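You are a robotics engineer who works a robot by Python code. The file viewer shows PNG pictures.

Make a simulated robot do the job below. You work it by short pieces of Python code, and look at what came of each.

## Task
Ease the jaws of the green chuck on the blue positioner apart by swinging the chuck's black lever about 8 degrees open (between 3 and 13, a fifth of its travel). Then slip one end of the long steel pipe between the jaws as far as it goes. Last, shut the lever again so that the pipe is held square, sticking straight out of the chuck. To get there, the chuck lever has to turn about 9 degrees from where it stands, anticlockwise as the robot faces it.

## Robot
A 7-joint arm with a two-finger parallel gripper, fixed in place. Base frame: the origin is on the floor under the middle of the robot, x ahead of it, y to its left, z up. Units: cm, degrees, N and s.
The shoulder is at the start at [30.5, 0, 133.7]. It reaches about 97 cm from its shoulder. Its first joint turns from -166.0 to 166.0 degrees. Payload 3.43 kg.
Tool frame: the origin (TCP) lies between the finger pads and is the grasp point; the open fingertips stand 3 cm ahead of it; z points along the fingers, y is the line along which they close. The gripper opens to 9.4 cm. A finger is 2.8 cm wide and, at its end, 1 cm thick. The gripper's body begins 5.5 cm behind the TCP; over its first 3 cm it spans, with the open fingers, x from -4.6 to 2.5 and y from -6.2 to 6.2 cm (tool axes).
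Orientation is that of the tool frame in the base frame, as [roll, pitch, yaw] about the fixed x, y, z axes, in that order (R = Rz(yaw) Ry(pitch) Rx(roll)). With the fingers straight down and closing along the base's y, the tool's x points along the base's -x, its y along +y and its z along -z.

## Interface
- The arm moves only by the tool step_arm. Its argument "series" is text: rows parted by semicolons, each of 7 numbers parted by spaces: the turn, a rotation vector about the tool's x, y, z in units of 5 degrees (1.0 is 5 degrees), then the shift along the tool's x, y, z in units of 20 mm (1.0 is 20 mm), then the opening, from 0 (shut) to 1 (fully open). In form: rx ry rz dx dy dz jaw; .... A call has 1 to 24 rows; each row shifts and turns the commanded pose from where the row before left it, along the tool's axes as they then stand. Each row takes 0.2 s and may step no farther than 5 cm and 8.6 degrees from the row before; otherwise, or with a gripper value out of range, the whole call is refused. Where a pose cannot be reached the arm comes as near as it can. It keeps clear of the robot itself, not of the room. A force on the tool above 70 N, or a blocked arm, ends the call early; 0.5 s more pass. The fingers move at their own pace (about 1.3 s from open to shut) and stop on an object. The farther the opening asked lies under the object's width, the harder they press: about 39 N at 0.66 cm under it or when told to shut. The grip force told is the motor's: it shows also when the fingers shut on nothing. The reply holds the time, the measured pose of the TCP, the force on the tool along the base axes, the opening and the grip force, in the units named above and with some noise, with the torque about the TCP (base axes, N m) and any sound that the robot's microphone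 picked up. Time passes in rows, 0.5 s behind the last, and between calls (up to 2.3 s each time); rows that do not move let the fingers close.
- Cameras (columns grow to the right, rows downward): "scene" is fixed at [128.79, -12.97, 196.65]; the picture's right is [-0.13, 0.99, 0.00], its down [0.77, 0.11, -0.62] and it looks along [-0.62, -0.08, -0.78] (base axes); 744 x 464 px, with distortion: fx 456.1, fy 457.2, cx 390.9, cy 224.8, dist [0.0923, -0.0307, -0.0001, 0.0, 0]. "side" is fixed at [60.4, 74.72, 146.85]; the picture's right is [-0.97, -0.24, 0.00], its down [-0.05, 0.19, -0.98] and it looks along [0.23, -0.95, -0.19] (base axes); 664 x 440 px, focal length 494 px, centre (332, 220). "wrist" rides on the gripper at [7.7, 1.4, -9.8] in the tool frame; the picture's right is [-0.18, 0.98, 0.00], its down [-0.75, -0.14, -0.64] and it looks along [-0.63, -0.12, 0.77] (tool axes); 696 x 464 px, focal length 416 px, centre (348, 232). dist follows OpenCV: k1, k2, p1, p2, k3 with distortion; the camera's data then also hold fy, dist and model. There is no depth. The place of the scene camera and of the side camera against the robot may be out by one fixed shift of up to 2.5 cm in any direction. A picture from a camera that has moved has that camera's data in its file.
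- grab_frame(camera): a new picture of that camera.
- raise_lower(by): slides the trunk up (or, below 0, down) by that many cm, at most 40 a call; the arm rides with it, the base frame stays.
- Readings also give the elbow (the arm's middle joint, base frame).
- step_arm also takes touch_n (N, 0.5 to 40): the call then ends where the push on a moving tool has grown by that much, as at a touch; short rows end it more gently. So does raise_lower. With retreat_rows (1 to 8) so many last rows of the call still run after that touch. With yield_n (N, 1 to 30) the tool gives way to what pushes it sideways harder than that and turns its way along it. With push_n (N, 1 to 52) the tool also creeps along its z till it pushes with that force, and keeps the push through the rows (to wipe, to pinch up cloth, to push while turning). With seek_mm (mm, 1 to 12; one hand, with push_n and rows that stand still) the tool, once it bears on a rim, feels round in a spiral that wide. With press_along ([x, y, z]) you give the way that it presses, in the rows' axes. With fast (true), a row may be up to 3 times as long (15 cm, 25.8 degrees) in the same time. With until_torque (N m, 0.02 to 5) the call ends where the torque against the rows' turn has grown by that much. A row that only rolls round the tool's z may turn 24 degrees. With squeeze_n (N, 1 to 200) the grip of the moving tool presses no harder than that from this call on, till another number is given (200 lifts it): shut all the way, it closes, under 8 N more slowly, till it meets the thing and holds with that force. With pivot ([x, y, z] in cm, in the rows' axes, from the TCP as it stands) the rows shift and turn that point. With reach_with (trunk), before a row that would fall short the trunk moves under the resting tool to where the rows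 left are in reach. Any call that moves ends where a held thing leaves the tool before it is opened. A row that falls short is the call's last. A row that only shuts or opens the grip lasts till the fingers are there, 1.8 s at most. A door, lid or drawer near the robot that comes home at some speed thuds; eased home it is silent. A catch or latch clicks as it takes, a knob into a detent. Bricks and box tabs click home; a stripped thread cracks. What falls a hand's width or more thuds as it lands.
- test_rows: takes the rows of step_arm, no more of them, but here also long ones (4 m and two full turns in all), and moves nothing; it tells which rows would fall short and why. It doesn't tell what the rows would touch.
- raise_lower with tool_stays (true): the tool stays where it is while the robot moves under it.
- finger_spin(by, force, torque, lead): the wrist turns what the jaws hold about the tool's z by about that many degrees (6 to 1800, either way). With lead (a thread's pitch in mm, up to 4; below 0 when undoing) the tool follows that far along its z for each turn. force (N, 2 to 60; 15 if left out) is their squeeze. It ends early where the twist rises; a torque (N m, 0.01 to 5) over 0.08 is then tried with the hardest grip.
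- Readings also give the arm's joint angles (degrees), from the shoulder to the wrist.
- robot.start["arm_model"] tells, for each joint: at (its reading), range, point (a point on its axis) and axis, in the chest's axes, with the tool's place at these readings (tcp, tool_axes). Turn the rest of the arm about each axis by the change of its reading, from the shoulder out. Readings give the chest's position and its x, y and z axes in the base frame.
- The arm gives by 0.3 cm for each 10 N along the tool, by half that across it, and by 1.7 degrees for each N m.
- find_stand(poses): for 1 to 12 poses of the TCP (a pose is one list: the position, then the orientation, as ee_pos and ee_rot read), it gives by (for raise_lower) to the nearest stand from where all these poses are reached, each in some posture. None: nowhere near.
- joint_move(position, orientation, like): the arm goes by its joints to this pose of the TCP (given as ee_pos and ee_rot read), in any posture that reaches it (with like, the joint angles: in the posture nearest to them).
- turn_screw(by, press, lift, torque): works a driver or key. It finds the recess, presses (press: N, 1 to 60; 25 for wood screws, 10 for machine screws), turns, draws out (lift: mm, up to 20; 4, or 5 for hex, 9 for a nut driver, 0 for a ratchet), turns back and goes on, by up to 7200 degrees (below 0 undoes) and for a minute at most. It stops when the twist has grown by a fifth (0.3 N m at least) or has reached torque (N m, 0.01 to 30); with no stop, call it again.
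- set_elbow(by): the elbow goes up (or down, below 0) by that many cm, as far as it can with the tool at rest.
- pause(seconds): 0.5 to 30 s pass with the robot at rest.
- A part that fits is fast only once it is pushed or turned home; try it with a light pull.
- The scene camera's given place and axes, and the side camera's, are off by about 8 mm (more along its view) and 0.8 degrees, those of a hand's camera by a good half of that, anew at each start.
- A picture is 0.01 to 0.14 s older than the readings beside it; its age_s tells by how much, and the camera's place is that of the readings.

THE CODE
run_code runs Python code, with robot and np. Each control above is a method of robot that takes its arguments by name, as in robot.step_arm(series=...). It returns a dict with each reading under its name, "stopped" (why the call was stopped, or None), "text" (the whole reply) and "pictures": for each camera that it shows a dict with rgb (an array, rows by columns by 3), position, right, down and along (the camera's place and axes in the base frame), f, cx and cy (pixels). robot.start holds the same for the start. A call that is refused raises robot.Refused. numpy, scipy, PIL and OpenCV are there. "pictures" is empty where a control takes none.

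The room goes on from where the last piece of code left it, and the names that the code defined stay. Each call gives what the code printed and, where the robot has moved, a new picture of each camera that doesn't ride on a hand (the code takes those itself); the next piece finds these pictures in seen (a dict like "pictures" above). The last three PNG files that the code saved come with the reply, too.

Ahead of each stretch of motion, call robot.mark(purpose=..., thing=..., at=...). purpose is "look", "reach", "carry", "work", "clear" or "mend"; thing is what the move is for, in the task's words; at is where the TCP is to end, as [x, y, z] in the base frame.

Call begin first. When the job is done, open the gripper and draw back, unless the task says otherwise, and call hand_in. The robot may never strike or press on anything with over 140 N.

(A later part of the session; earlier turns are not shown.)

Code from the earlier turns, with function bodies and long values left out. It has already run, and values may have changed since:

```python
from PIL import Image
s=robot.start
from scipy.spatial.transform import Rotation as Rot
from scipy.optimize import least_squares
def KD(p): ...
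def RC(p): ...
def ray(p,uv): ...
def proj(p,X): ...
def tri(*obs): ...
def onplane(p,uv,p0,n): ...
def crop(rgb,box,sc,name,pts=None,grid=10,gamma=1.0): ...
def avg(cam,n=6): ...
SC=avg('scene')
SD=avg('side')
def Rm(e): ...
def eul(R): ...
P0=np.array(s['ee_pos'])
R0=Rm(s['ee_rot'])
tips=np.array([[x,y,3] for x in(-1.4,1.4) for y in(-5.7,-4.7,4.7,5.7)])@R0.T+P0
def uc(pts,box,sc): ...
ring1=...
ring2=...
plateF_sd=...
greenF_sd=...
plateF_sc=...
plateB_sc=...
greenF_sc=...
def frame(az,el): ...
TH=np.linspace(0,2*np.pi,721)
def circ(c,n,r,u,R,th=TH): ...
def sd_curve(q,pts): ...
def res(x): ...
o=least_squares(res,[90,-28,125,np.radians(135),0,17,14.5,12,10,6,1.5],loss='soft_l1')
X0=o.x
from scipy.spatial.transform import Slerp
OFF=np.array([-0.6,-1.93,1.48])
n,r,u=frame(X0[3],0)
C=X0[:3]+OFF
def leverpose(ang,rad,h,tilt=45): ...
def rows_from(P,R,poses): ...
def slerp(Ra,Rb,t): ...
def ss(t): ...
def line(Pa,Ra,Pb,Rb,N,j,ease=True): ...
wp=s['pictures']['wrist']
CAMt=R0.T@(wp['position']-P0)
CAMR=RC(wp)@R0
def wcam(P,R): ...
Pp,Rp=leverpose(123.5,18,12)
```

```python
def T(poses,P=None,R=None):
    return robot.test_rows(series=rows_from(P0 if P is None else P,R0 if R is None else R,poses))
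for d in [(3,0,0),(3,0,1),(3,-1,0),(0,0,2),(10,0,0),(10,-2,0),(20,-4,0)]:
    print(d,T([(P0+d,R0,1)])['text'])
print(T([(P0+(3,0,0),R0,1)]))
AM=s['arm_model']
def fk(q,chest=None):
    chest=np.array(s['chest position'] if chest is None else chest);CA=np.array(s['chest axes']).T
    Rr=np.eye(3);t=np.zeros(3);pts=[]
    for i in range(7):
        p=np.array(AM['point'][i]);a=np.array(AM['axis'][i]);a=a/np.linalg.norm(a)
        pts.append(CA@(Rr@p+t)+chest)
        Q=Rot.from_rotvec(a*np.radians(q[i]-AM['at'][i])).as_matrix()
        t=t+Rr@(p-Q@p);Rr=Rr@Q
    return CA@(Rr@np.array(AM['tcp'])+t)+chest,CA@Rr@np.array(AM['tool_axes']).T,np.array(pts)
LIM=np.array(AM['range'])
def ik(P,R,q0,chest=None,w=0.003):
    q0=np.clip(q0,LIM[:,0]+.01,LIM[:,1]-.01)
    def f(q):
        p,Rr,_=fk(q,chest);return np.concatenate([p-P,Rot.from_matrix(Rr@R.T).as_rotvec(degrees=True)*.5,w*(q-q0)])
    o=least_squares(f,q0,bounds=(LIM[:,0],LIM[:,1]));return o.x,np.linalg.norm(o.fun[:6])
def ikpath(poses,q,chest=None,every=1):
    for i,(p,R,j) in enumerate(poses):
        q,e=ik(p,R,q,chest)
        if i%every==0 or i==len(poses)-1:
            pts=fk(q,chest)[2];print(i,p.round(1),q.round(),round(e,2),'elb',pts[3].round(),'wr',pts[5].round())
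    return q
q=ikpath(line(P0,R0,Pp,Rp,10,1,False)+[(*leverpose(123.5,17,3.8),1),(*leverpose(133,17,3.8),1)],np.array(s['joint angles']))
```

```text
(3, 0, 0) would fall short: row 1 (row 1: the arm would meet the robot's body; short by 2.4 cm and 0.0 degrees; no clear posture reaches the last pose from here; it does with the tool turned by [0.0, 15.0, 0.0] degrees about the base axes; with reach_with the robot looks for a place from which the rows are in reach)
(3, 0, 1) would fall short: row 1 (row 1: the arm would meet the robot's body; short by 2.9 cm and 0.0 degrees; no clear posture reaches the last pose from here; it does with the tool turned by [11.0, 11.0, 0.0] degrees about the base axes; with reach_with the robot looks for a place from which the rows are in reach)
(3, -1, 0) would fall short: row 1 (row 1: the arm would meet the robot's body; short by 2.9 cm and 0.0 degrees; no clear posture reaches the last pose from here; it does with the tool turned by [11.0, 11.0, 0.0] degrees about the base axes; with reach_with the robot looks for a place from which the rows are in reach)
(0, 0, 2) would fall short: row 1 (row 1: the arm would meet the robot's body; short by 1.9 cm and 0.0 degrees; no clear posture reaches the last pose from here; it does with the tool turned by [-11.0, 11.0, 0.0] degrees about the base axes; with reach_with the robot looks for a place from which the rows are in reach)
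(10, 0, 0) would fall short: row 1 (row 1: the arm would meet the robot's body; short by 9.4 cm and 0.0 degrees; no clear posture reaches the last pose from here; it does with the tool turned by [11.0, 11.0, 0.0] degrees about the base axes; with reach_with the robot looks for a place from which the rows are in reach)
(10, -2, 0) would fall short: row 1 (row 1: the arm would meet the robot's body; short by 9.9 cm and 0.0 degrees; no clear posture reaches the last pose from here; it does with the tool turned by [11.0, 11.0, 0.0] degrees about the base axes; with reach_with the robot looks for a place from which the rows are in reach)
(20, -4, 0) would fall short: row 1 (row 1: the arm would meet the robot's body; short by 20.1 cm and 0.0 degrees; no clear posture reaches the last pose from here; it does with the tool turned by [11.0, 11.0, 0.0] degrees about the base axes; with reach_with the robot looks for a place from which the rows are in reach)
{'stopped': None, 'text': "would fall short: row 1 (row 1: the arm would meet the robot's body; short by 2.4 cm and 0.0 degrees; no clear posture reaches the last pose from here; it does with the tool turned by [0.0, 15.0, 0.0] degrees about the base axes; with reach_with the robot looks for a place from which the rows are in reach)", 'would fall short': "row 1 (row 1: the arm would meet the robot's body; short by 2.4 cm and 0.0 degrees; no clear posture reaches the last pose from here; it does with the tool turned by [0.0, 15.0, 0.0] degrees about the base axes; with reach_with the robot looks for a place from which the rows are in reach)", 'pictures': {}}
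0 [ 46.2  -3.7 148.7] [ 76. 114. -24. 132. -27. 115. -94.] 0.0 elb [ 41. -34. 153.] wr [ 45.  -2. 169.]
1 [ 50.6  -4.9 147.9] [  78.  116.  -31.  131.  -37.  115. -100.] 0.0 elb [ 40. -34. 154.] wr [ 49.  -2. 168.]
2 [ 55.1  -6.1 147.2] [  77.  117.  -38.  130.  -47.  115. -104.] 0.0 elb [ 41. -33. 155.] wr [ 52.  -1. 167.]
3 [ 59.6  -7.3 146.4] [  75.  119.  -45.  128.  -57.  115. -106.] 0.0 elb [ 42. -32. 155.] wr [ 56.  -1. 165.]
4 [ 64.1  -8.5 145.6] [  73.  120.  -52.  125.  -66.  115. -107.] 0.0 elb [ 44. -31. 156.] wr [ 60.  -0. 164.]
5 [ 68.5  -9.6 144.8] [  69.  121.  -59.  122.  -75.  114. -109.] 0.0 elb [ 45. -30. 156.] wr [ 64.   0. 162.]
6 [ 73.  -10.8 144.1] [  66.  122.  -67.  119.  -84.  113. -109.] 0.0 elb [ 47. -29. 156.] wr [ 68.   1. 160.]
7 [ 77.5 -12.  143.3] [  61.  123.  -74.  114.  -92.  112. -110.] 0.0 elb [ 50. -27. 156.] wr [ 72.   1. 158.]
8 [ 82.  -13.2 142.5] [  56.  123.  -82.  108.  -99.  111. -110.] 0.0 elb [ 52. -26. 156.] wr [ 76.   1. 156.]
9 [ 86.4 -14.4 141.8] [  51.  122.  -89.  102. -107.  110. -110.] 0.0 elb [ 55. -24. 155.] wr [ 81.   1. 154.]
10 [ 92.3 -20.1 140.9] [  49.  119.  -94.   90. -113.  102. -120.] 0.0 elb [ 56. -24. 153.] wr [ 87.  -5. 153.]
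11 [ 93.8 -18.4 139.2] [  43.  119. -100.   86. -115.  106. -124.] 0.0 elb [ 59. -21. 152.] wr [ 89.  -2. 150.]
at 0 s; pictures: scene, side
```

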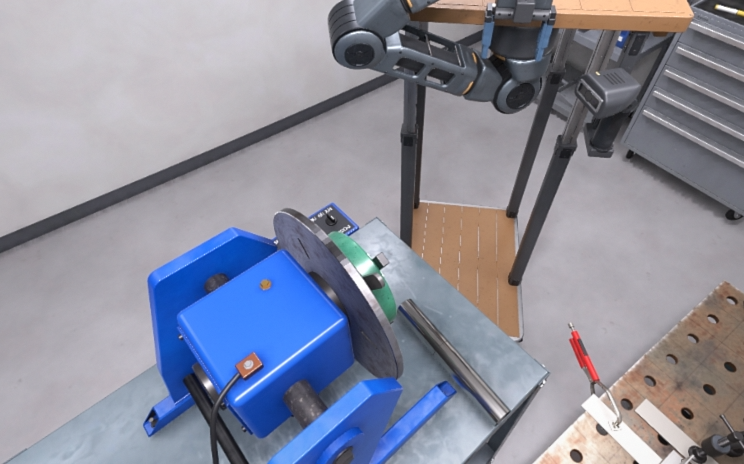

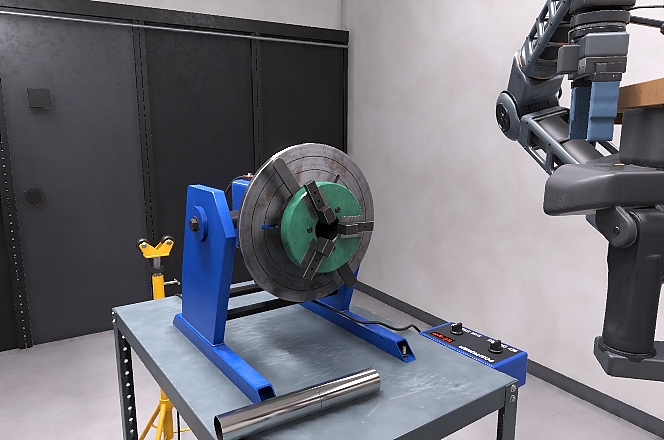

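```python
q0=np.array(s['joint angles'])
def ikc(P,R,q0,chest=None):
    mid=LIM.mean(1);hw=(LIM[:,1]-LIM[:,0])/2
    def f(q):
        p,Rr,_=fk(q,chest);return np.concatenate([p-P,Rot.from_matrix(Rr@R.T).as_rotvec(degrees=True)*.5,0.3*((q-mid)/hw)**6])
    o=least_squares(f,np.clip(q0,LIM[:,0]+.01,LIM[:,1]-.01),bounds=(LIM[:,0],LIM[:,1]));return o.x,np.linalg.norm(o.fun[:6])
for tilt in (0,15,30,45):
    for h in (3.8,12,22):
        P,R=leverpose(125,17,h,tilt);qq,e=ikc(P,R,q);print(tilt,h,qq.round(),round(e,2),fk(qq)[2][3].round())
Rins=np.column_stack([n,np.cross([0,0,-1],n),[0,0,-1]])
for h in (16,24,32):
    qq,e=ikc(C+h*n,Rins,q0);print('ins',h,qq.round(),round(e,2),fk(qq)[2][3].round())
a=np.array([.703,.711,0]);Rpick=np.column_stack([-a,np.cross([0,0,-1],-a),[0,0,-1]])
for z in (97.5,110):
    qq,e=ikc(np.array([84.8,-7.4,z]),Rpick,q0);print('pick',z,qq.round(),round(e,2),fk(qq)[2][3].round())
Pp,Rp=leverpose(125,18,14,30);q1,e=ikc(Pp,Rp,q)
poses=[]
for t in np.linspace(0,1,17)[1:]:
    P,R,_=fk(q0+(q1-q0)*t);poses.append((P,R,1));w=wcam(P,R)
    print(round(t,2),P.round(1),R[:,2].round(2),proj(w,[C+5.6*n,C+10*n,leverpose(125,17.5,2.3)[0],leverpose(303.5,16,2.3)[0],[84.8,-7.4,97.5]]).round().tolist())
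print(T(poses)['text'])
```

```text
0 3.8 [  61.  114.  -98.  115. -161.   90. -109.] 0.01 [ 52. -31. 150.]
0 12 [  61.  115.  -94.  127. -158.  103. -107.] 0.01 [ 52. -30. 151.]
0 22 [  56.  124.  -94.  140. -145.  115.  -95.] 0.02 [ 53. -26. 156.]
15 3.8 [  58.  111.  -91.  109. -146.   98. -117.] 0.0 [ 54. -30. 148.]
15 12 [  58.  115.  -89.  121. -140.  107. -109.] 0.01 [ 53. -29. 151.]
15 22 [  54.  124.  -88.  133. -127.  115.  -95.] 0.21 [ 53. -25. 156.]
30 3.8 [  53.  113.  -89.  100. -132.  103. -120.] 0.0 [ 56. -27. 149.]
30 12 [  54.  118.  -88.  113. -124.  110. -109.] 0.01 [ 54. -26. 153.]
30 22 [  53.  124.  -85.  125. -112.  115.  -96.] 0.66 [ 54. -24. 156.]
45 3.8 [  49.  116.  -91.   89. -117.  107. -122.] 0.0 [ 57. -25. 151.]
45 12 [  51.  120.  -89.  103. -109.  111. -111.] 0.01 [ 56. -24. 154.]
45 22 [ 51. 124. -84. 116. -98. 115. -98.] 1.31 [ 54. -23. 157.]
ins 16 [  73.  104.  -82.  106.  -74.   93. -105.] 0.0 [ 45. -36. 144.]
ins 24 [ 77. 104. -78. 120. -72.  93. -94.] 0.0 [ 43. -37. 144.]
ins 32 [ 77. 104. -73. 133. -69.  93. -82.] 0.0 [ 43. -37. 144.]
pick 97.5 [  46.   97. -122.   99.  -90.   58. -172.] 1.93 [ 61. -27. 137.]
pick 110 [  54.   95.  -99.  104.  -90.   80. -172.] 2.47 [ 57. -30. 136.]
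0.06 [ 44.8  -1.7 149.4] [ 0.03 -0.   -1.  ] [[239.0, 357.0], [250.0, 341.0], [286.0, 489.0], [196.0, 280.0], [362.0, 205.0]]
0.12 [ 48.   -1.  149.1] [ 0.07 -0.01 -1.  ] [[238.0, 336.0], [247.0, 319.0], [288.0, 467.0], [193.0, 260.0], [363.0, 179.0]]
0.19 [ 51.3  -0.5 148.7] [ 0.11 -0.03 -0.99] [[237.0, 313.0], [245.0, 296.0], [291.0, 445.0], [192.0, 238.0], [364.0, 151.0]]
0.25 [ 54.5  -0.3 148.2] [ 0.15 -0.06 -0.99] [[237.0, 290.0], [243.0, 272.0], [294.0, 423.0], [190.0, 215.0], [368.0, 121.0]]
0.31 [ 57.8  -0.3 147.5] [ 0.19 -0.09 -0.98] [[237.0, 266.0], [242.0, 247.0], [297.0, 401.0], [190.0, 189.0], [374.0, 87.0]]
0.38 [ 61.   -0.5 146.8] [ 0.23 -0.14 -0.96] [[237.0, 241.0], [241.0, 220.0], [300.0, 379.0], [190.0, 161.0], [382.0, 49.0]]
0.44 [ 64.  -1. 146.] [ 0.26 -0.19 -0.95] [[238.0, 213.0], [240.0, 192.0], [303.0, 357.0], [190.0, 131.0], [393.0, 6.0]]
0.5 [ 67.   -1.7 145.2] [ 0.3  -0.25 -0.92] [[239.0, 185.0], [239.0, 161.0], [307.0, 336.0], [191.0, 97.0], [409.0, -44.0]]
0.56 [ 69.9  -2.6 144.4] [ 0.33 -0.32 -0.89] [[241.0, 153.0], [239.0, 128.0], [311.0, 315.0], [193.0, 59.0], [431.0, -105.0]]
0.62 [ 72.6  -3.7 143.6] [ 0.36 -0.39 -0.85] [[243.0, 120.0], [239.0, 91.0], [316.0, 294.0], [196.0, 16.0], [461.0, -182.0]]
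0.69 [ 75.1  -5.  143. ] [ 0.39 -0.46 -0.8 ] [[247.0, 82.0], [240.0, 49.0], [321.0, 273.0], [199.0, -34.0], [506.0, -282.0]]
0.75 [ 77.5  -6.4 142.4] [ 0.41 -0.53 -0.74] [[251.0, 40.0], [242.0, 1.0], [327.0, 253.0], [204.0, -94.0], [577.0, -425.0]]
0.81 [ 79.7  -7.9 141.9] [ 0.43 -0.6  -0.67] [[258.0, -8.0], [244.0, -56.0], [334.0, 234.0], [210.0, -167.0], [697.0, -654.0]]
0.88 [ 81.7  -9.5 141.6] [ 0.45 -0.67 -0.6 ] [[266.0, -65.0], [249.0, -127.0], [343.0, 215.0], [220.0, -262.0], [946.0, -1096.0]]
0.94 [ 83.5 -11.2 141.5] [ 0.46 -0.73 -0.51] [[278.0, -135.0], [255.0, -219.0], [352.0, 197.0], [233.0, -391.0], [1725.0, -2426.0]]
1.0 [ 85.2 -12.8 141.5] [ 0.47 -0.78 -0.41] [[296.0, -226.0], [266.0, -349.0], [364.0, 181.0], [256.0, -584.0], [-29844.0, 50239.0]]
every row is in reach
at 0 s; pictures: scene, side
```

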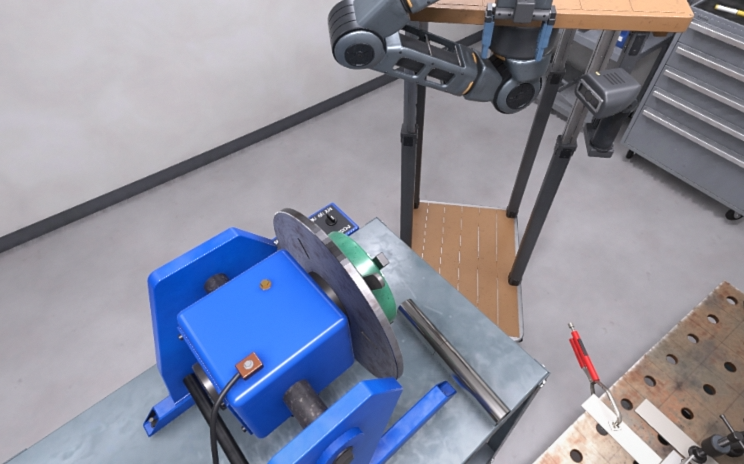

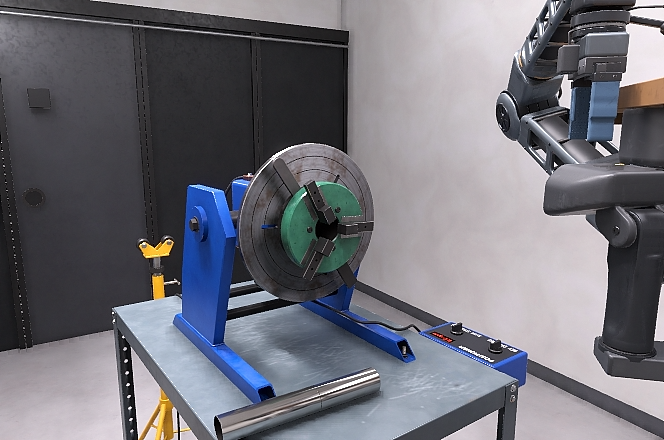

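```python
print(proj(wcam(P0,R0),tips).round())
Pp,Rp=leverpose(125,20.5,9,45);q1,e=ikc(Pp,Rp,q);print(q1,e)
def path1(t):
    qq=q0+(q1-q0)*t;qq[6]+=15*np.sin(np.pi*t**.8);qq[5]-=2*np.sin(np.pi*t);qq[1]-=2*np.sin(np.pi*t)
    P,R,_=fk(qq);return P,R
poses=[]
for t in np.linspace(0,1,21)[1:]:
    P,R=path1(t);poses.append((P,R,1));w=wcam(P,R)
    print(round(t,2),P.round(1),R[:,2].round(2),proj(w,[C+5.6*n,C+10*n,leverpose(125,17.5,2.3)[0],leverpose(303.5,16,2.3)[0],[73.4,-19,97.5],[96.2,4.1,97.5]]).round().tolist())
print(T(poses)['text'])
```

```text
[[208. 222.]
 [232. 219.]
 [481. 181.]
 [509. 177.]
 [176. 160.]
 [203. 156.]
 [482. 107.]
 [515. 102.]]
[  46.899  120.043  -89.009   93.14  -111.219  111.083 -117.831] 0.007004485156716274
0.05 [ 44.2  -1.7 149.9] [ 0.01  0.02 -1.  ] [[255.0, 372.0], [265.0, 355.0], [308.0, 502.0], [209.0, 298.0], [290.0, 181.0], [438.0, 245.0]]
0.1 [ 46.9  -0.9 150.2] [ 0.02  0.04 -1.  ] [[262.0, 364.0], [270.0, 347.0], [323.0, 493.0], [213.0, 294.0], [286.0, 172.0], [443.0, 227.0]]
0.15 [ 49.7  -0.3 150.3] [ 0.04  0.06 -1.  ] [[266.0, 356.0], [271.0, 337.0], [333.0, 482.0], [214.0, 289.0], [281.0, 160.0], [446.0, 208.0]]
0.2 [ 52.6   0.2 150.2] [ 0.06  0.06 -1.  ] [[267.0, 346.0], [271.0, 326.0], [341.0, 471.0], [214.0, 282.0], [275.0, 148.0], [448.0, 188.0]]
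0.25 [ 55.5   0.6 150. ] [ 0.08  0.06 -1.  ] [[266.0, 334.0], [268.0, 314.0], [345.0, 459.0], [212.0, 272.0], [268.0, 133.0], [449.0, 167.0]]
0.3 [ 58.5   0.8 149.6] [ 0.1   0.05 -0.99] [[263.0, 321.0], [263.0, 300.0], [347.0, 446.0], [209.0, 261.0], [260.0, 116.0], [450.0, 144.0]]
0.35 [ 61.4   0.8 149.1] [ 0.12  0.03 -0.99] [[259.0, 307.0], [257.0, 285.0], [346.0, 432.0], [204.0, 247.0], [252.0, 96.0], [452.0, 119.0]]
0.4 [ 64.3   0.7 148.4] [ 0.14  0.01 -0.99] [[253.0, 290.0], [249.0, 267.0], [344.0, 417.0], [199.0, 231.0], [243.0, 72.0], [454.0, 92.0]]
0.45 [ 67.2   0.4 147.7] [ 0.17 -0.03 -0.99] [[246.0, 272.0], [241.0, 247.0], [340.0, 402.0], [193.0, 211.0], [235.0, 43.0], [459.0, 61.0]]
0.5 [ 69.9  -0.2 146.9] [ 0.19 -0.07 -0.98] [[239.0, 250.0], [231.0, 225.0], [335.0, 386.0], [187.0, 188.0], [227.0, 9.0], [467.0, 26.0]]
0.55 [ 72.6  -0.9 146.1] [ 0.21 -0.12 -0.97] [[231.0, 227.0], [222.0, 199.0], [329.0, 369.0], [181.0, 162.0], [220.0, -32.0], [479.0, -14.0]]
0.6 [ 75.2  -1.9 145.3] [ 0.23 -0.18 -0.96] [[224.0, 200.0], [212.0, 170.0], [323.0, 351.0], [175.0, 131.0], [215.0, -82.0], [498.0, -60.0]]
0.65 [ 77.6  -3.  144.6] [ 0.25 -0.25 -0.94] [[218.0, 169.0], [203.0, 137.0], [318.0, 332.0], [171.0, 95.0], [212.0, -144.0], [527.0, -116.0]]
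0.7 [ 79.9  -4.4 143.9] [ 0.26 -0.32 -0.91] [[213.0, 134.0], [196.0, 98.0], [313.0, 312.0], [169.0, 53.0], [213.0, -222.0], [570.0, -185.0]]
0.75 [ 82.   -5.9 143.4] [ 0.28 -0.39 -0.88] [[211.0, 94.0], [191.0, 52.0], [311.0, 291.0], [170.0, 5.0], [220.0, -324.0], [635.0, -273.0]]
0.8 [ 83.9  -7.5 143. ] [ 0.28 -0.47 -0.84] [[212.0, 48.0], [189.0, -3.0], [310.0, 269.0], [174.0, -51.0], [237.0, -462.0], [737.0, -392.0]]
0.85 [ 85.7  -9.3 142.8] [ 0.29 -0.55 -0.79] [[219.0, -5.0], [191.0, -69.0], [314.0, 246.0], [185.0, -119.0], [270.0, -665.0], [906.0, -569.0]]
0.9 [ 87.3 -11.1 142.8] [ 0.29 -0.62 -0.73] [[232.0, -69.0], [201.0, -152.0], [322.0, 222.0], [204.0, -200.0], [335.0, -995.0], [1224.0, -871.0]]
0.95 [ 88.7 -13.  143.1] [ 0.28 -0.7  -0.66] [[255.0, -147.0], [220.0, -261.0], [335.0, 197.0], [234.0, -302.0], [480.0, -1653.0], [2002.0, -1566.0]]
1.0 [ 89.9 -14.9 143.5] [ 0.27 -0.77 -0.58] [[293.0, -247.0], [257.0, -415.0], [356.0, 173.0], [282.0, -436.0], [965.0, -3727.0], [6519.0, -5457.0]]
every row is in reach
at 0 s; pictures: scene, side
```

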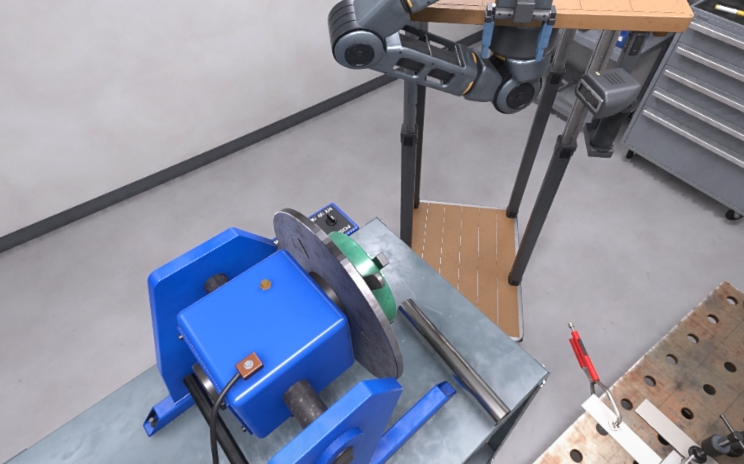

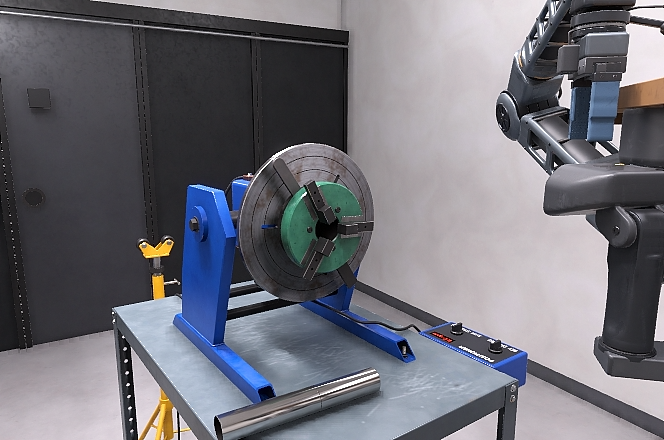

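```python
def path1(t,dip=5):
    P=P0+(Pp-P0)*t+np.array([0,0.,-dip])*np.sin(np.pi*t)
    R=Rot.from_rotvec(np.array([10,8,-3])*np.sin(np.pi*t**.7),degrees=True).as_matrix()@slerp(R0,Rp,t)
    return P,R
poses=[]
for t in np.linspace(0,1,21)[1:]:
    P,R=path1(t);poses.append((P,R,1));w=wcam(P,R)
    print(round(t,2),P.round(1),R[:,2].round(2),proj(w,[C+5.6*n,C+10*n,leverpose(125,17.5,2.3)[0],leverpose(303.5,16,2.3)[0],[73.4,-19,97.5],[96.2,4.1,97.5]]).round().tolist())
print(T(poses)['text'])
ikpath(poses,q0,every=3)
```

```text
0.05 [ 44.1  -3.2 148.4] [-0.03  0.02 -1.  ] [[247.0, 392.0], [258.0, 375.0], [297.0, 534.0], [202.0, 312.0], [291.0, 195.0], [437.0, 266.0]]
0.1 [ 46.5  -3.8 147.3] [-0.03  0.02 -1.  ] [[255.0, 391.0], [266.0, 374.0], [309.0, 540.0], [208.0, 310.0], [297.0, 189.0], [450.0, 260.0]]
0.15 [ 48.9  -4.4 146.3] [-0.03  0.   -1.  ] [[263.0, 386.0], [274.0, 367.0], [320.0, 541.0], [215.0, 303.0], [305.0, 178.0], [464.0, 251.0]]
0.2 [ 51.3  -5.  145.3] [-0.03 -0.02 -1.  ] [[271.0, 377.0], [281.0, 358.0], [330.0, 537.0], [222.0, 292.0], [313.0, 164.0], [480.0, 239.0]]
0.25 [ 53.8  -5.6 144.5] [-0.02 -0.05 -1.  ] [[278.0, 364.0], [288.0, 345.0], [338.0, 530.0], [230.0, 279.0], [323.0, 146.0], [497.0, 225.0]]
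0.3 [ 56.2  -6.3 143.6] [-0.01 -0.08 -1.  ] [[284.0, 349.0], [295.0, 329.0], [346.0, 520.0], [237.0, 262.0], [333.0, 126.0], [515.0, 208.0]]
0.35 [ 58.6  -6.9 142.9] [ 0.01 -0.13 -0.99] [[291.0, 332.0], [301.0, 310.0], [352.0, 507.0], [244.0, 243.0], [343.0, 101.0], [535.0, 189.0]]
0.4 [ 61.   -7.5 142.3] [ 0.03 -0.17 -0.99] [[297.0, 312.0], [306.0, 289.0], [357.0, 492.0], [251.0, 221.0], [354.0, 73.0], [558.0, 167.0]]
0.45 [ 63.4  -8.1 141.9] [ 0.05 -0.22 -0.97] [[302.0, 289.0], [311.0, 266.0], [362.0, 474.0], [258.0, 197.0], [366.0, 41.0], [583.0, 141.0]]
0.5 [ 65.8  -8.7 141.5] [ 0.07 -0.27 -0.96] [[308.0, 264.0], [316.0, 240.0], [366.0, 455.0], [265.0, 170.0], [379.0, 4.0], [612.0, 112.0]]
0.55 [ 68.2  -9.4 141.3] [ 0.09 -0.32 -0.94] [[312.0, 237.0], [320.0, 211.0], [369.0, 434.0], [272.0, 141.0], [392.0, -40.0], [645.0, 78.0]]
0.6 [ 70.6 -10.  141.2] [ 0.11 -0.37 -0.92] [[317.0, 208.0], [324.0, 178.0], [372.0, 411.0], [279.0, 108.0], [407.0, -92.0], [685.0, 38.0]]
0.65 [ 73.  -10.6 141.2] [ 0.14 -0.43 -0.89] [[321.0, 175.0], [327.0, 142.0], [374.0, 386.0], [285.0, 72.0], [424.0, -155.0], [734.0, -11.0]]
0.7 [ 75.4 -11.2 141.3] [ 0.16 -0.48 -0.86] [[324.0, 139.0], [329.0, 102.0], [376.0, 361.0], [290.0, 31.0], [444.0, -234.0], [797.0, -72.0]]
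0.75 [ 77.9 -11.8 141.5] [ 0.18 -0.54 -0.82] [[327.0, 98.0], [329.0, 55.0], [377.0, 334.0], [295.0, -15.0], [467.0, -337.0], [880.0, -153.0]]
0.8 [ 80.3 -12.5 141.8] [ 0.2  -0.59 -0.78] [[328.0, 52.0], [327.0, -0.0], [378.0, 306.0], [299.0, -69.0], [495.0, -478.0], [997.0, -265.0]]
0.85 [ 82.7 -13.1 142.2] [ 0.22 -0.64 -0.74] [[326.0, -2.0], [322.0, -67.0], [377.0, 276.0], [300.0, -133.0], [533.0, -685.0], [1179.0, -438.0]]
0.9 [ 85.1 -13.7 142.6] [ 0.24 -0.68 -0.69] [[322.0, -66.0], [312.0, -150.0], [373.0, 244.0], [299.0, -210.0], [588.0, -1026.0], [1504.0, -746.0]]
0.95 [ 87.5 -14.3 143.1] [ 0.26 -0.73 -0.64] [[312.0, -145.0], [292.0, -260.0], [367.0, 210.0], [294.0, -308.0], [688.0, -1701.0], [2271.0, -1467.0]]
1.0 [ 89.9 -14.9 143.5] [ 0.27 -0.77 -0.58] [[293.0, -247.0], [257.0, -414.0], [356.0, 173.0], [282.0, -436.0], [965.0, -3723.0], [6519.0, -5455.0]]
every row is in reach
0 [ 44.1  -3.2 148.4] [ 69. 108. -21. 132. -21. 115. -83.] 0.0 elb [ 45. -34. 150.] wr [ 45.  -4. 169.]
3 [ 51.3  -5.  145.3] [ 73. 107. -35. 131. -35. 115. -93.] 0.0 elb [ 44. -35. 149.] wr [ 52.  -5. 166.]
6 [ 58.6  -6.9 142.9] [  72.  109.  -47.  127.  -50.  115. -100.] 0.0 elb [ 45. -34. 149.] wr [ 58.  -4. 163.]
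9 [ 65.8  -8.7 141.5] [  69.  112.  -57.  122.  -64.  115. -105.] 0.0 elb [ 47. -33. 151.] wr [ 64.  -3. 161.]
12 [ 73.  -10.6 141.2] [  64.  115.  -67.  115.  -78.  115. -109.] 0.0 elb [ 50. -30. 152.] wr [ 70.  -2. 159.]
15 [ 80.3 -12.5 141.8] [  57.  119.  -76.  107.  -92.  114. -113.] 0.0 elb [ 53. -27. 154.] wr [ 76.  -0. 158.]
18 [ 87.5 -14.3 143.1] [  50.  121.  -87.   97. -106.  111. -117.] 0.0 elb [ 56. -24. 154.] wr [ 82.   1. 156.]
19 [ 89.9 -14.9 143.5] [  47.  121.  -90.   93. -110.  110. -117.] 0.0 elb [ 57. -22. 154.] wr [ 84.   1. 155.]
at 0 s; pictures: scene, side
```

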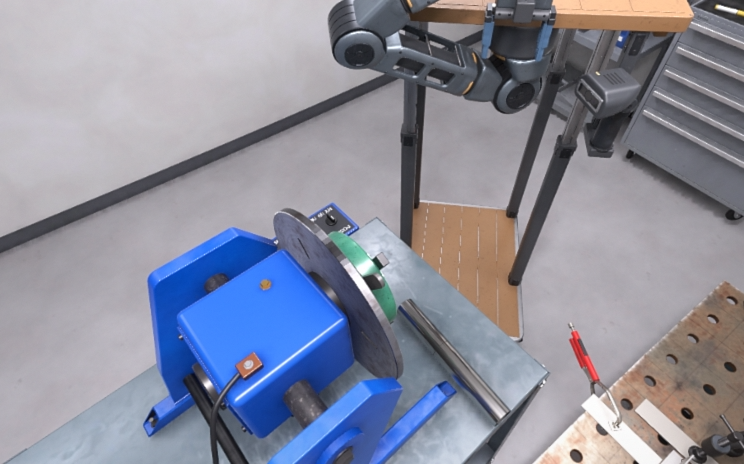

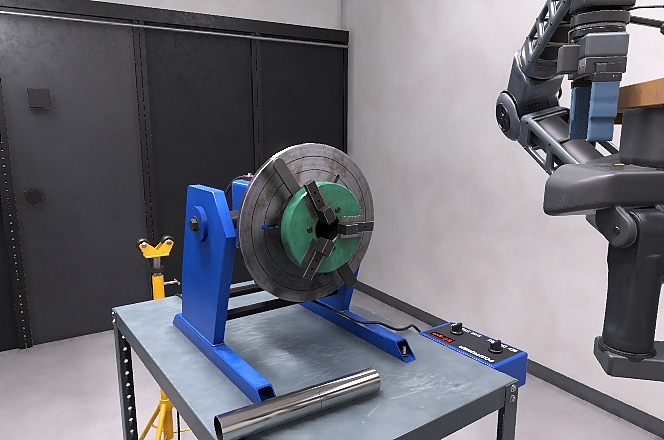

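```python
LOG=[];VIEWS=[]
cur=dict(P=P0.copy(),R=R0.copy(),m=s)
def go(poses,**kw):
    m=robot.step_arm(series=rows_from(cur['P'],cur['R'],poses),**kw)
    cur.update(P=np.array(m['ee_pos']),R=Rm(m['ee_rot']),m=m);LOG.append({k:v for k,v in m.items() if k!='pictures'})
    print(m['text']);print('err',cur['P']-poses[-1][0],Rot.from_matrix(cur['R']@poses[-1][1].T).as_rotvec(degrees=True))
    return m
def TT(poses): return robot.test_rows(series=rows_from(cur['P'],cur['R'],poses))['text']
def snap(name='w.png'):
    v=dict(P=cur['P'].copy(),R=cur['R'].copy(),g=cur['m']['grip_width'],w=avg('wrist',5),sd=avg('side',5),sc=avg('scene',5));VIEWS.append(v)
    Image.fromarray(v['w']['rgb']).resize((1392,928),Image.BICUBIC).save(name);print('view',len(VIEWS)-1);return v
robot.mark(purpose='reach',thing="the chuck's black lever",at=leverpose(125,17,3.8)[0].round(1).tolist())
ts=0.48*np.array([.04,.13,.26,.41,.57,.72,.85,.95,1])
go([(*path1(t),1) for t in ts]);v=snap()
```

```text
time: 3.0
ee_pos: [64.71, -8.43, 141.87]
ee_rot: [-166.7, 6.7, 167.0]
wrist_force: [0.3, -1.2, -0.4]
wrist_torque: [0.01, -0.04, 0.0]
grip_width: 9.39
grip_force: 0.1
joint angles: [69.5, 112.0, -55.2, 123.2, -61.7, 115.3, -104.2]
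elbow: [46.06, -33.04, 150.88]
joints allow a turn about the tool's z of: [0.0, -60.0]
trunk travel left (down, up): [-45.2, 3.8]
chest position: [30.7, -0.02, 133.55]
chest axes: [[1.0, 0.0, -0.0014], [0.0, 1.0, 0.0004], [0.0014, -0.0004, 1.0]]
err [-0.131  0.055  0.232] [-0.108 -0.066  0.027]
view 0
at 3 s; pictures: scene, side, w.png
```

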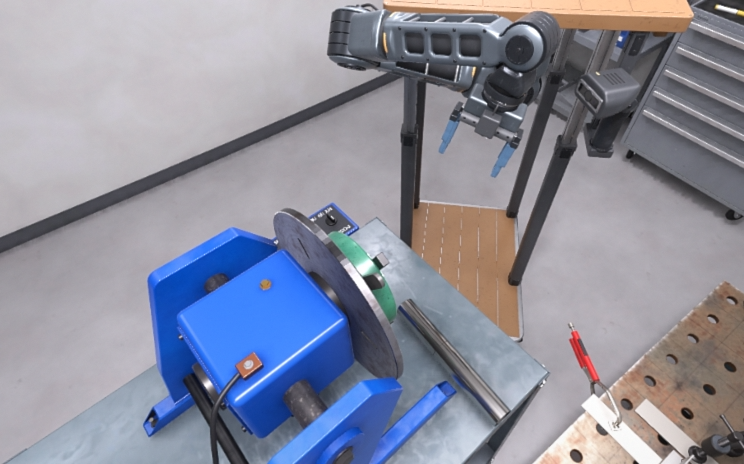

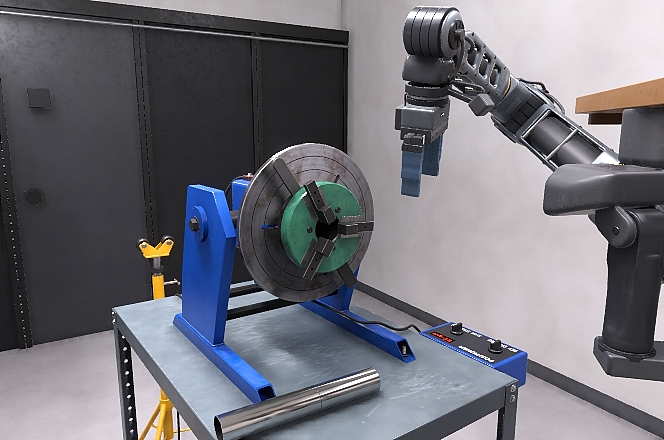

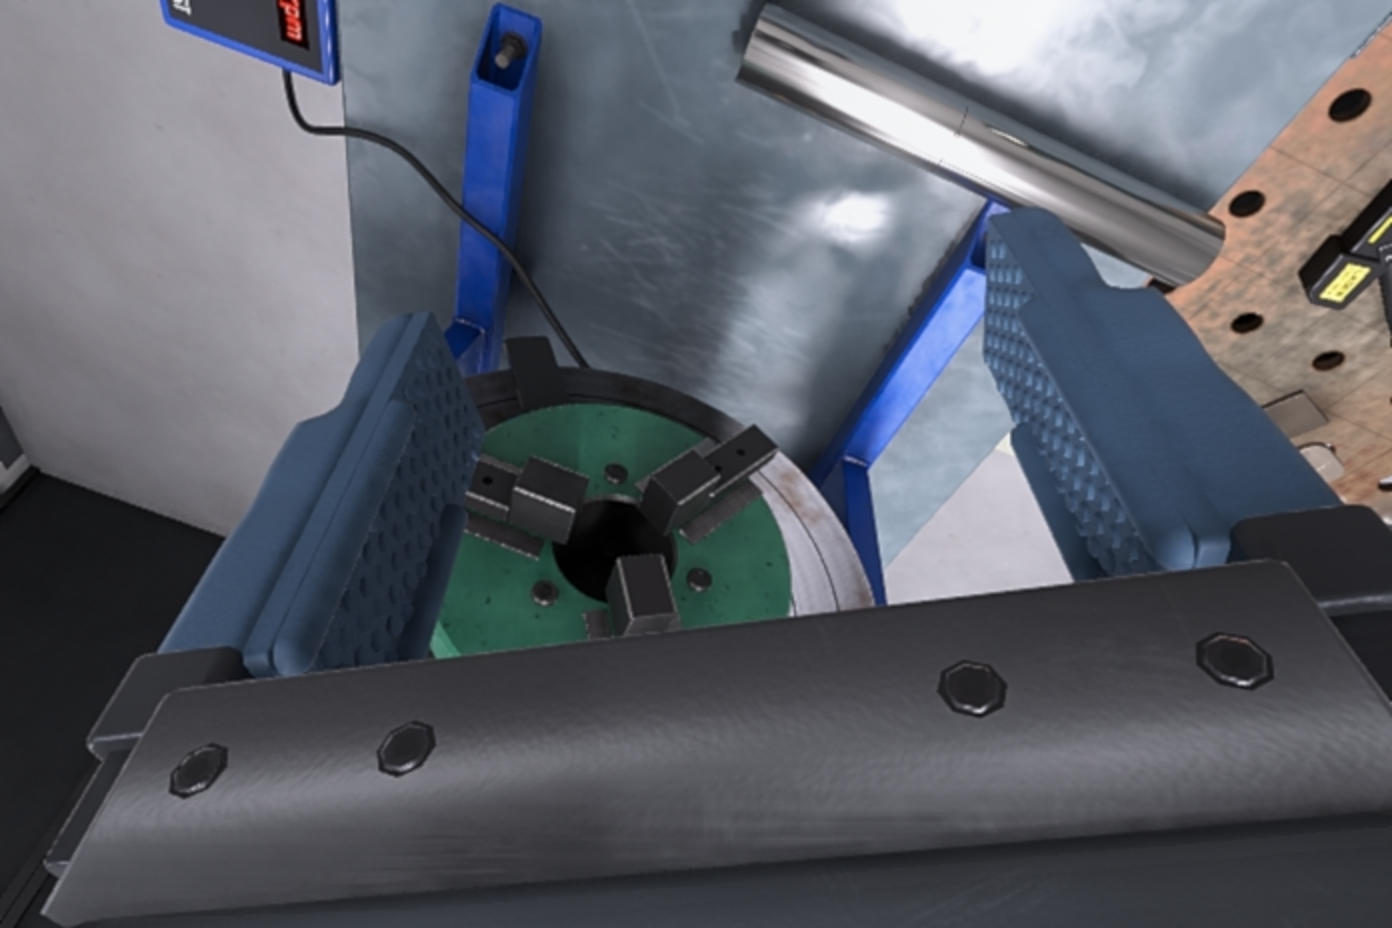

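```python
ts=0.48+0.235*np.array([.1,.35,.65,.9,1])
poses=[(*path1(t),1) for t in ts];t_=TT(poses);print(t_)
if t_.startswith('every'):
    go(poses);v=snap()
```

```text
every row is in reach
time: 4.4
ee_pos: [76.25, -11.4, 141.15]
ee_rot: [-153.9, 18.2, 165.5]
wrist_force: [0.8, 0.7, 0.4]
wrist_torque: [0.02, 0.0, 0.03]
grip_width: 9.39
grip_force: 0.1
joint angles: [61.4, 117.7, -71.1, 112.0, -83.7, 113.8, -111.2]
elbow: [50.73, -28.88, 153.56]
joints allow a turn about the tool's z of: [10.0, -60.0]
trunk travel left (down, up): [-45.2, 3.8]
chest position: [30.68, 0.0, 133.49]
chest axes: [[1.0, -0.0001, -0.0015], [0.0001, 1.0, 0.0003], [0.0015, -0.0003, 1.0]]
err [ 0.079  0.001 -0.184] [ 0.204  0.259 -0.065]
view 1
at 4 s; pictures: scene, side, w.png
```

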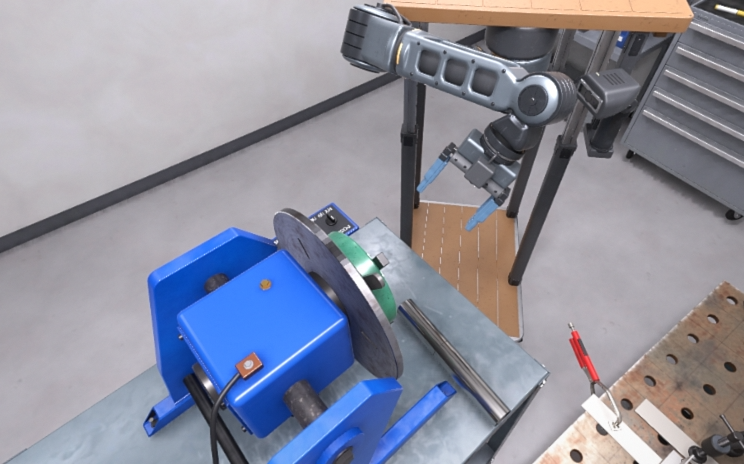

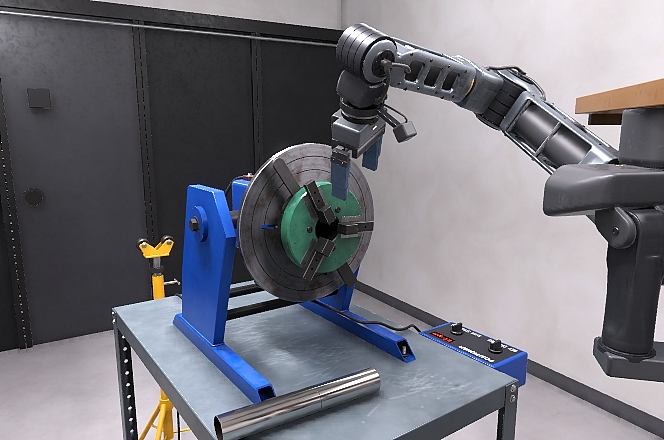

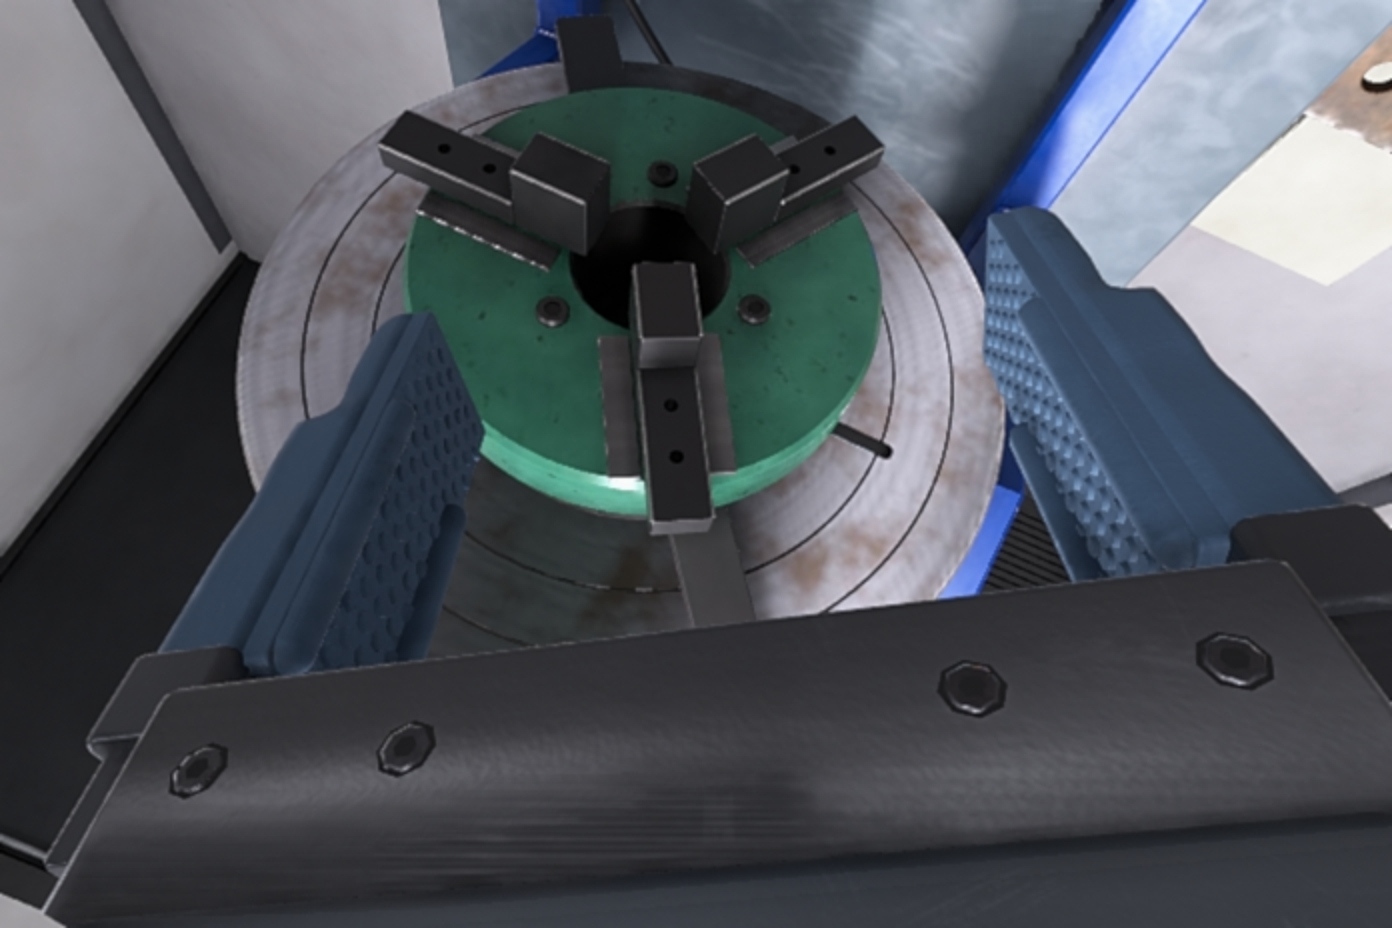

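```python
crop(VIEWS[1]['w']['rgb'],(180,40,330,180),8,'a.png',gamma=.55)
crop(VIEWS[1]['w']['rgb'],(305,40,455,180),8,'b.png',gamma=.55)
crop(VIEWS[1]['w']['rgb'],(270,160,420,320),7,'c.png',gamma=.55)
```

```text
at 4 s; pictures: a.png, b.png, c.png
```

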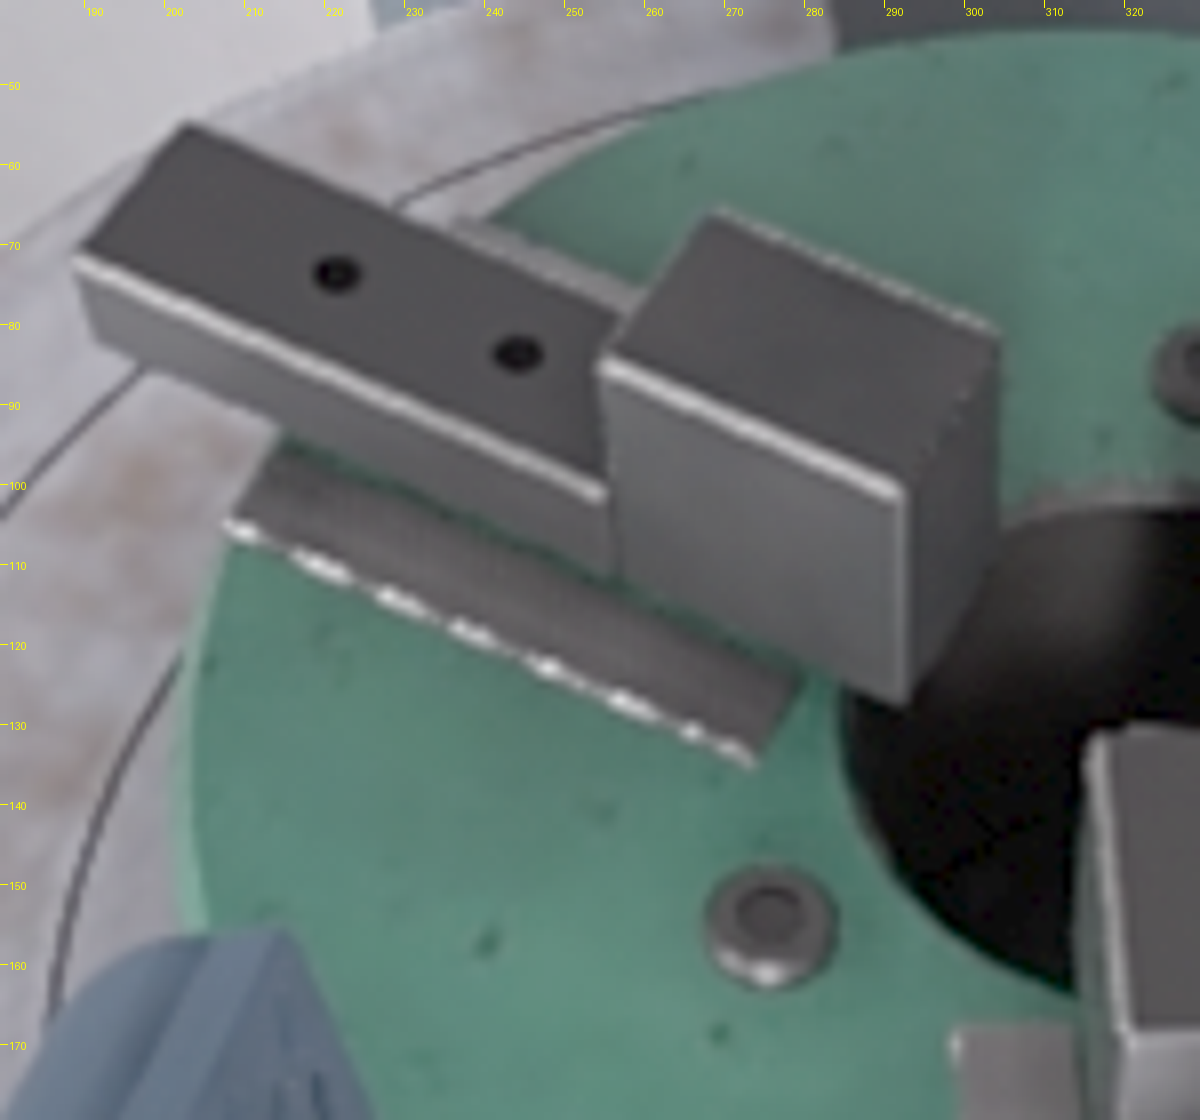

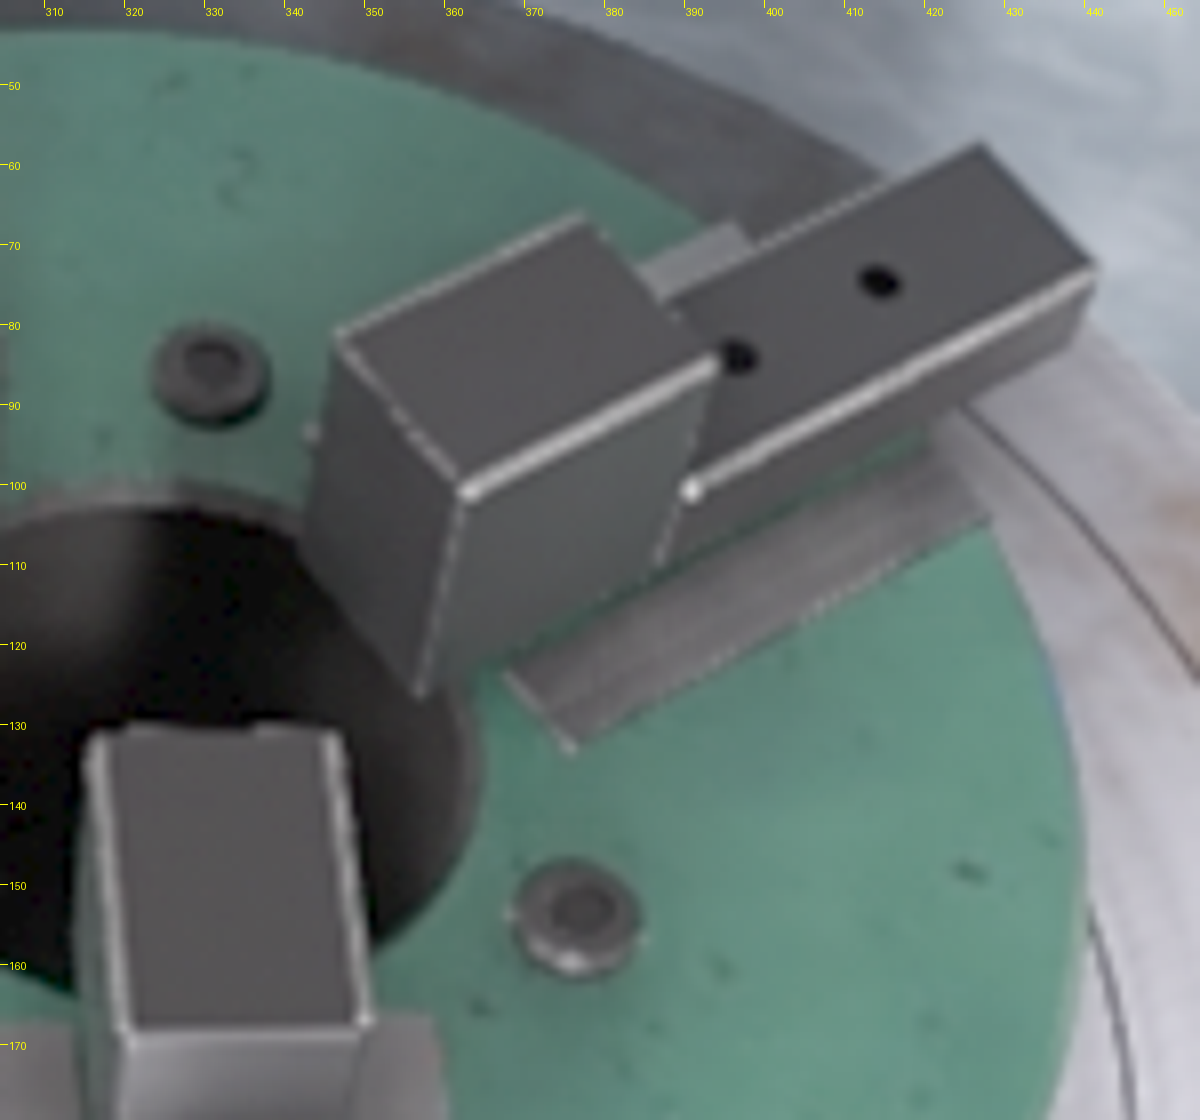

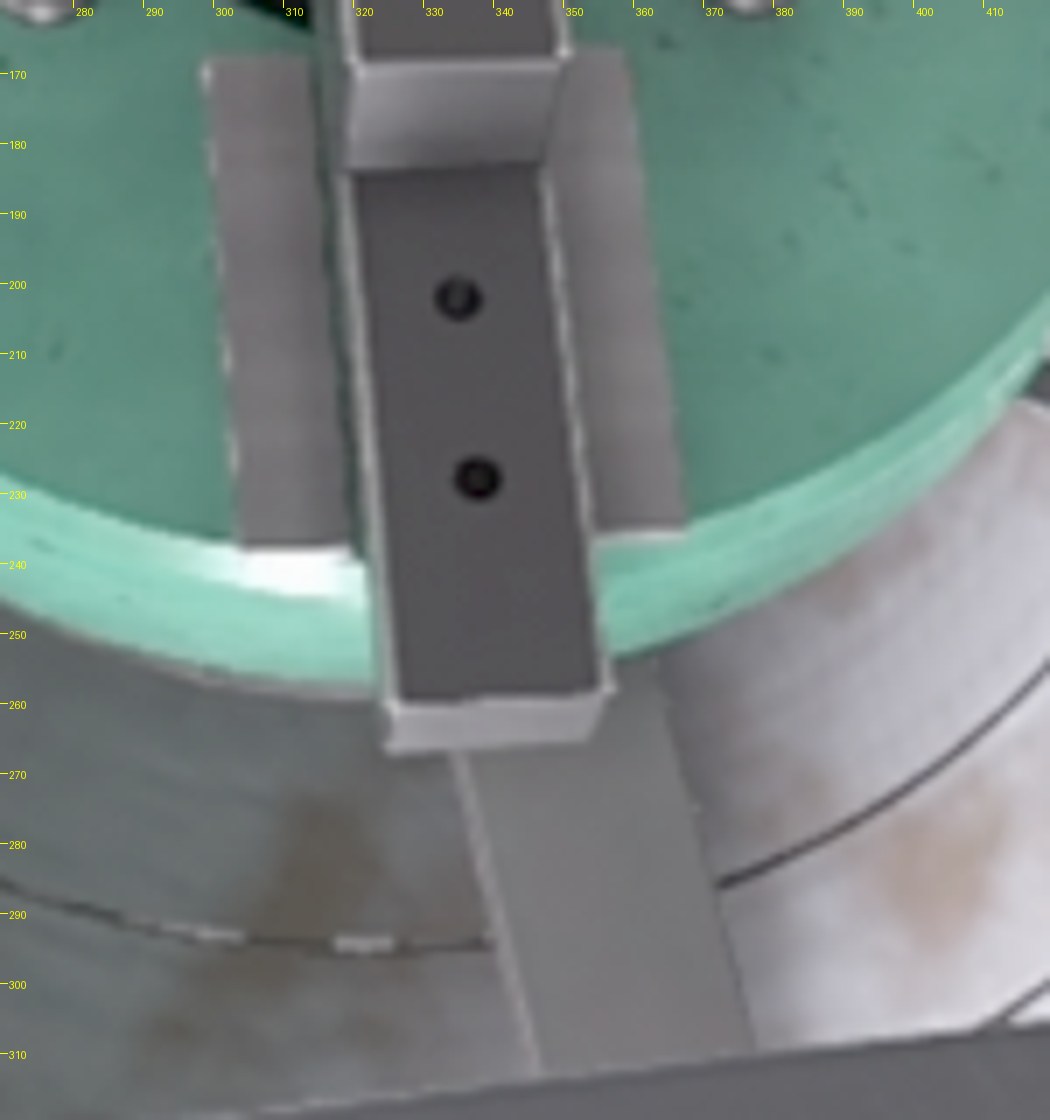

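```python
crop(VIEWS[0]['w']['rgb'],(225,160,400,325),7,'a.png',gamma=.55)
def multi(items,name):
    ims=[]
    for rgb,box,sc,pts in items:
        crop(rgb,box,sc,'/tmp/t.png',pts=pts,gamma=.7);ims.append(Image.open('/tmp/t.png').copy())
    W=Image.new('RGB',(sum(i.width for i in ims),max(i.height for i in ims)));x=0
    for i in ims: W.paste(i,(x,0));x+=i.width
    W.save(name)
multi([(VIEWS[0]['sd']['rgb'],(385,140,455,210),10,None),(VIEWS[1]['sd']['rgb'],(320,140,390,210),10,None)],'b.png')
multi([(VIEWS[0]['sc']['rgb'],(430,120,517,190),8,None),(VIEWS[1]['sc']['rgb'],(408,170,495,240),8,None)],'c.png')
```

```text
at 4 s; pictures: b.png, t.png, c.png
```

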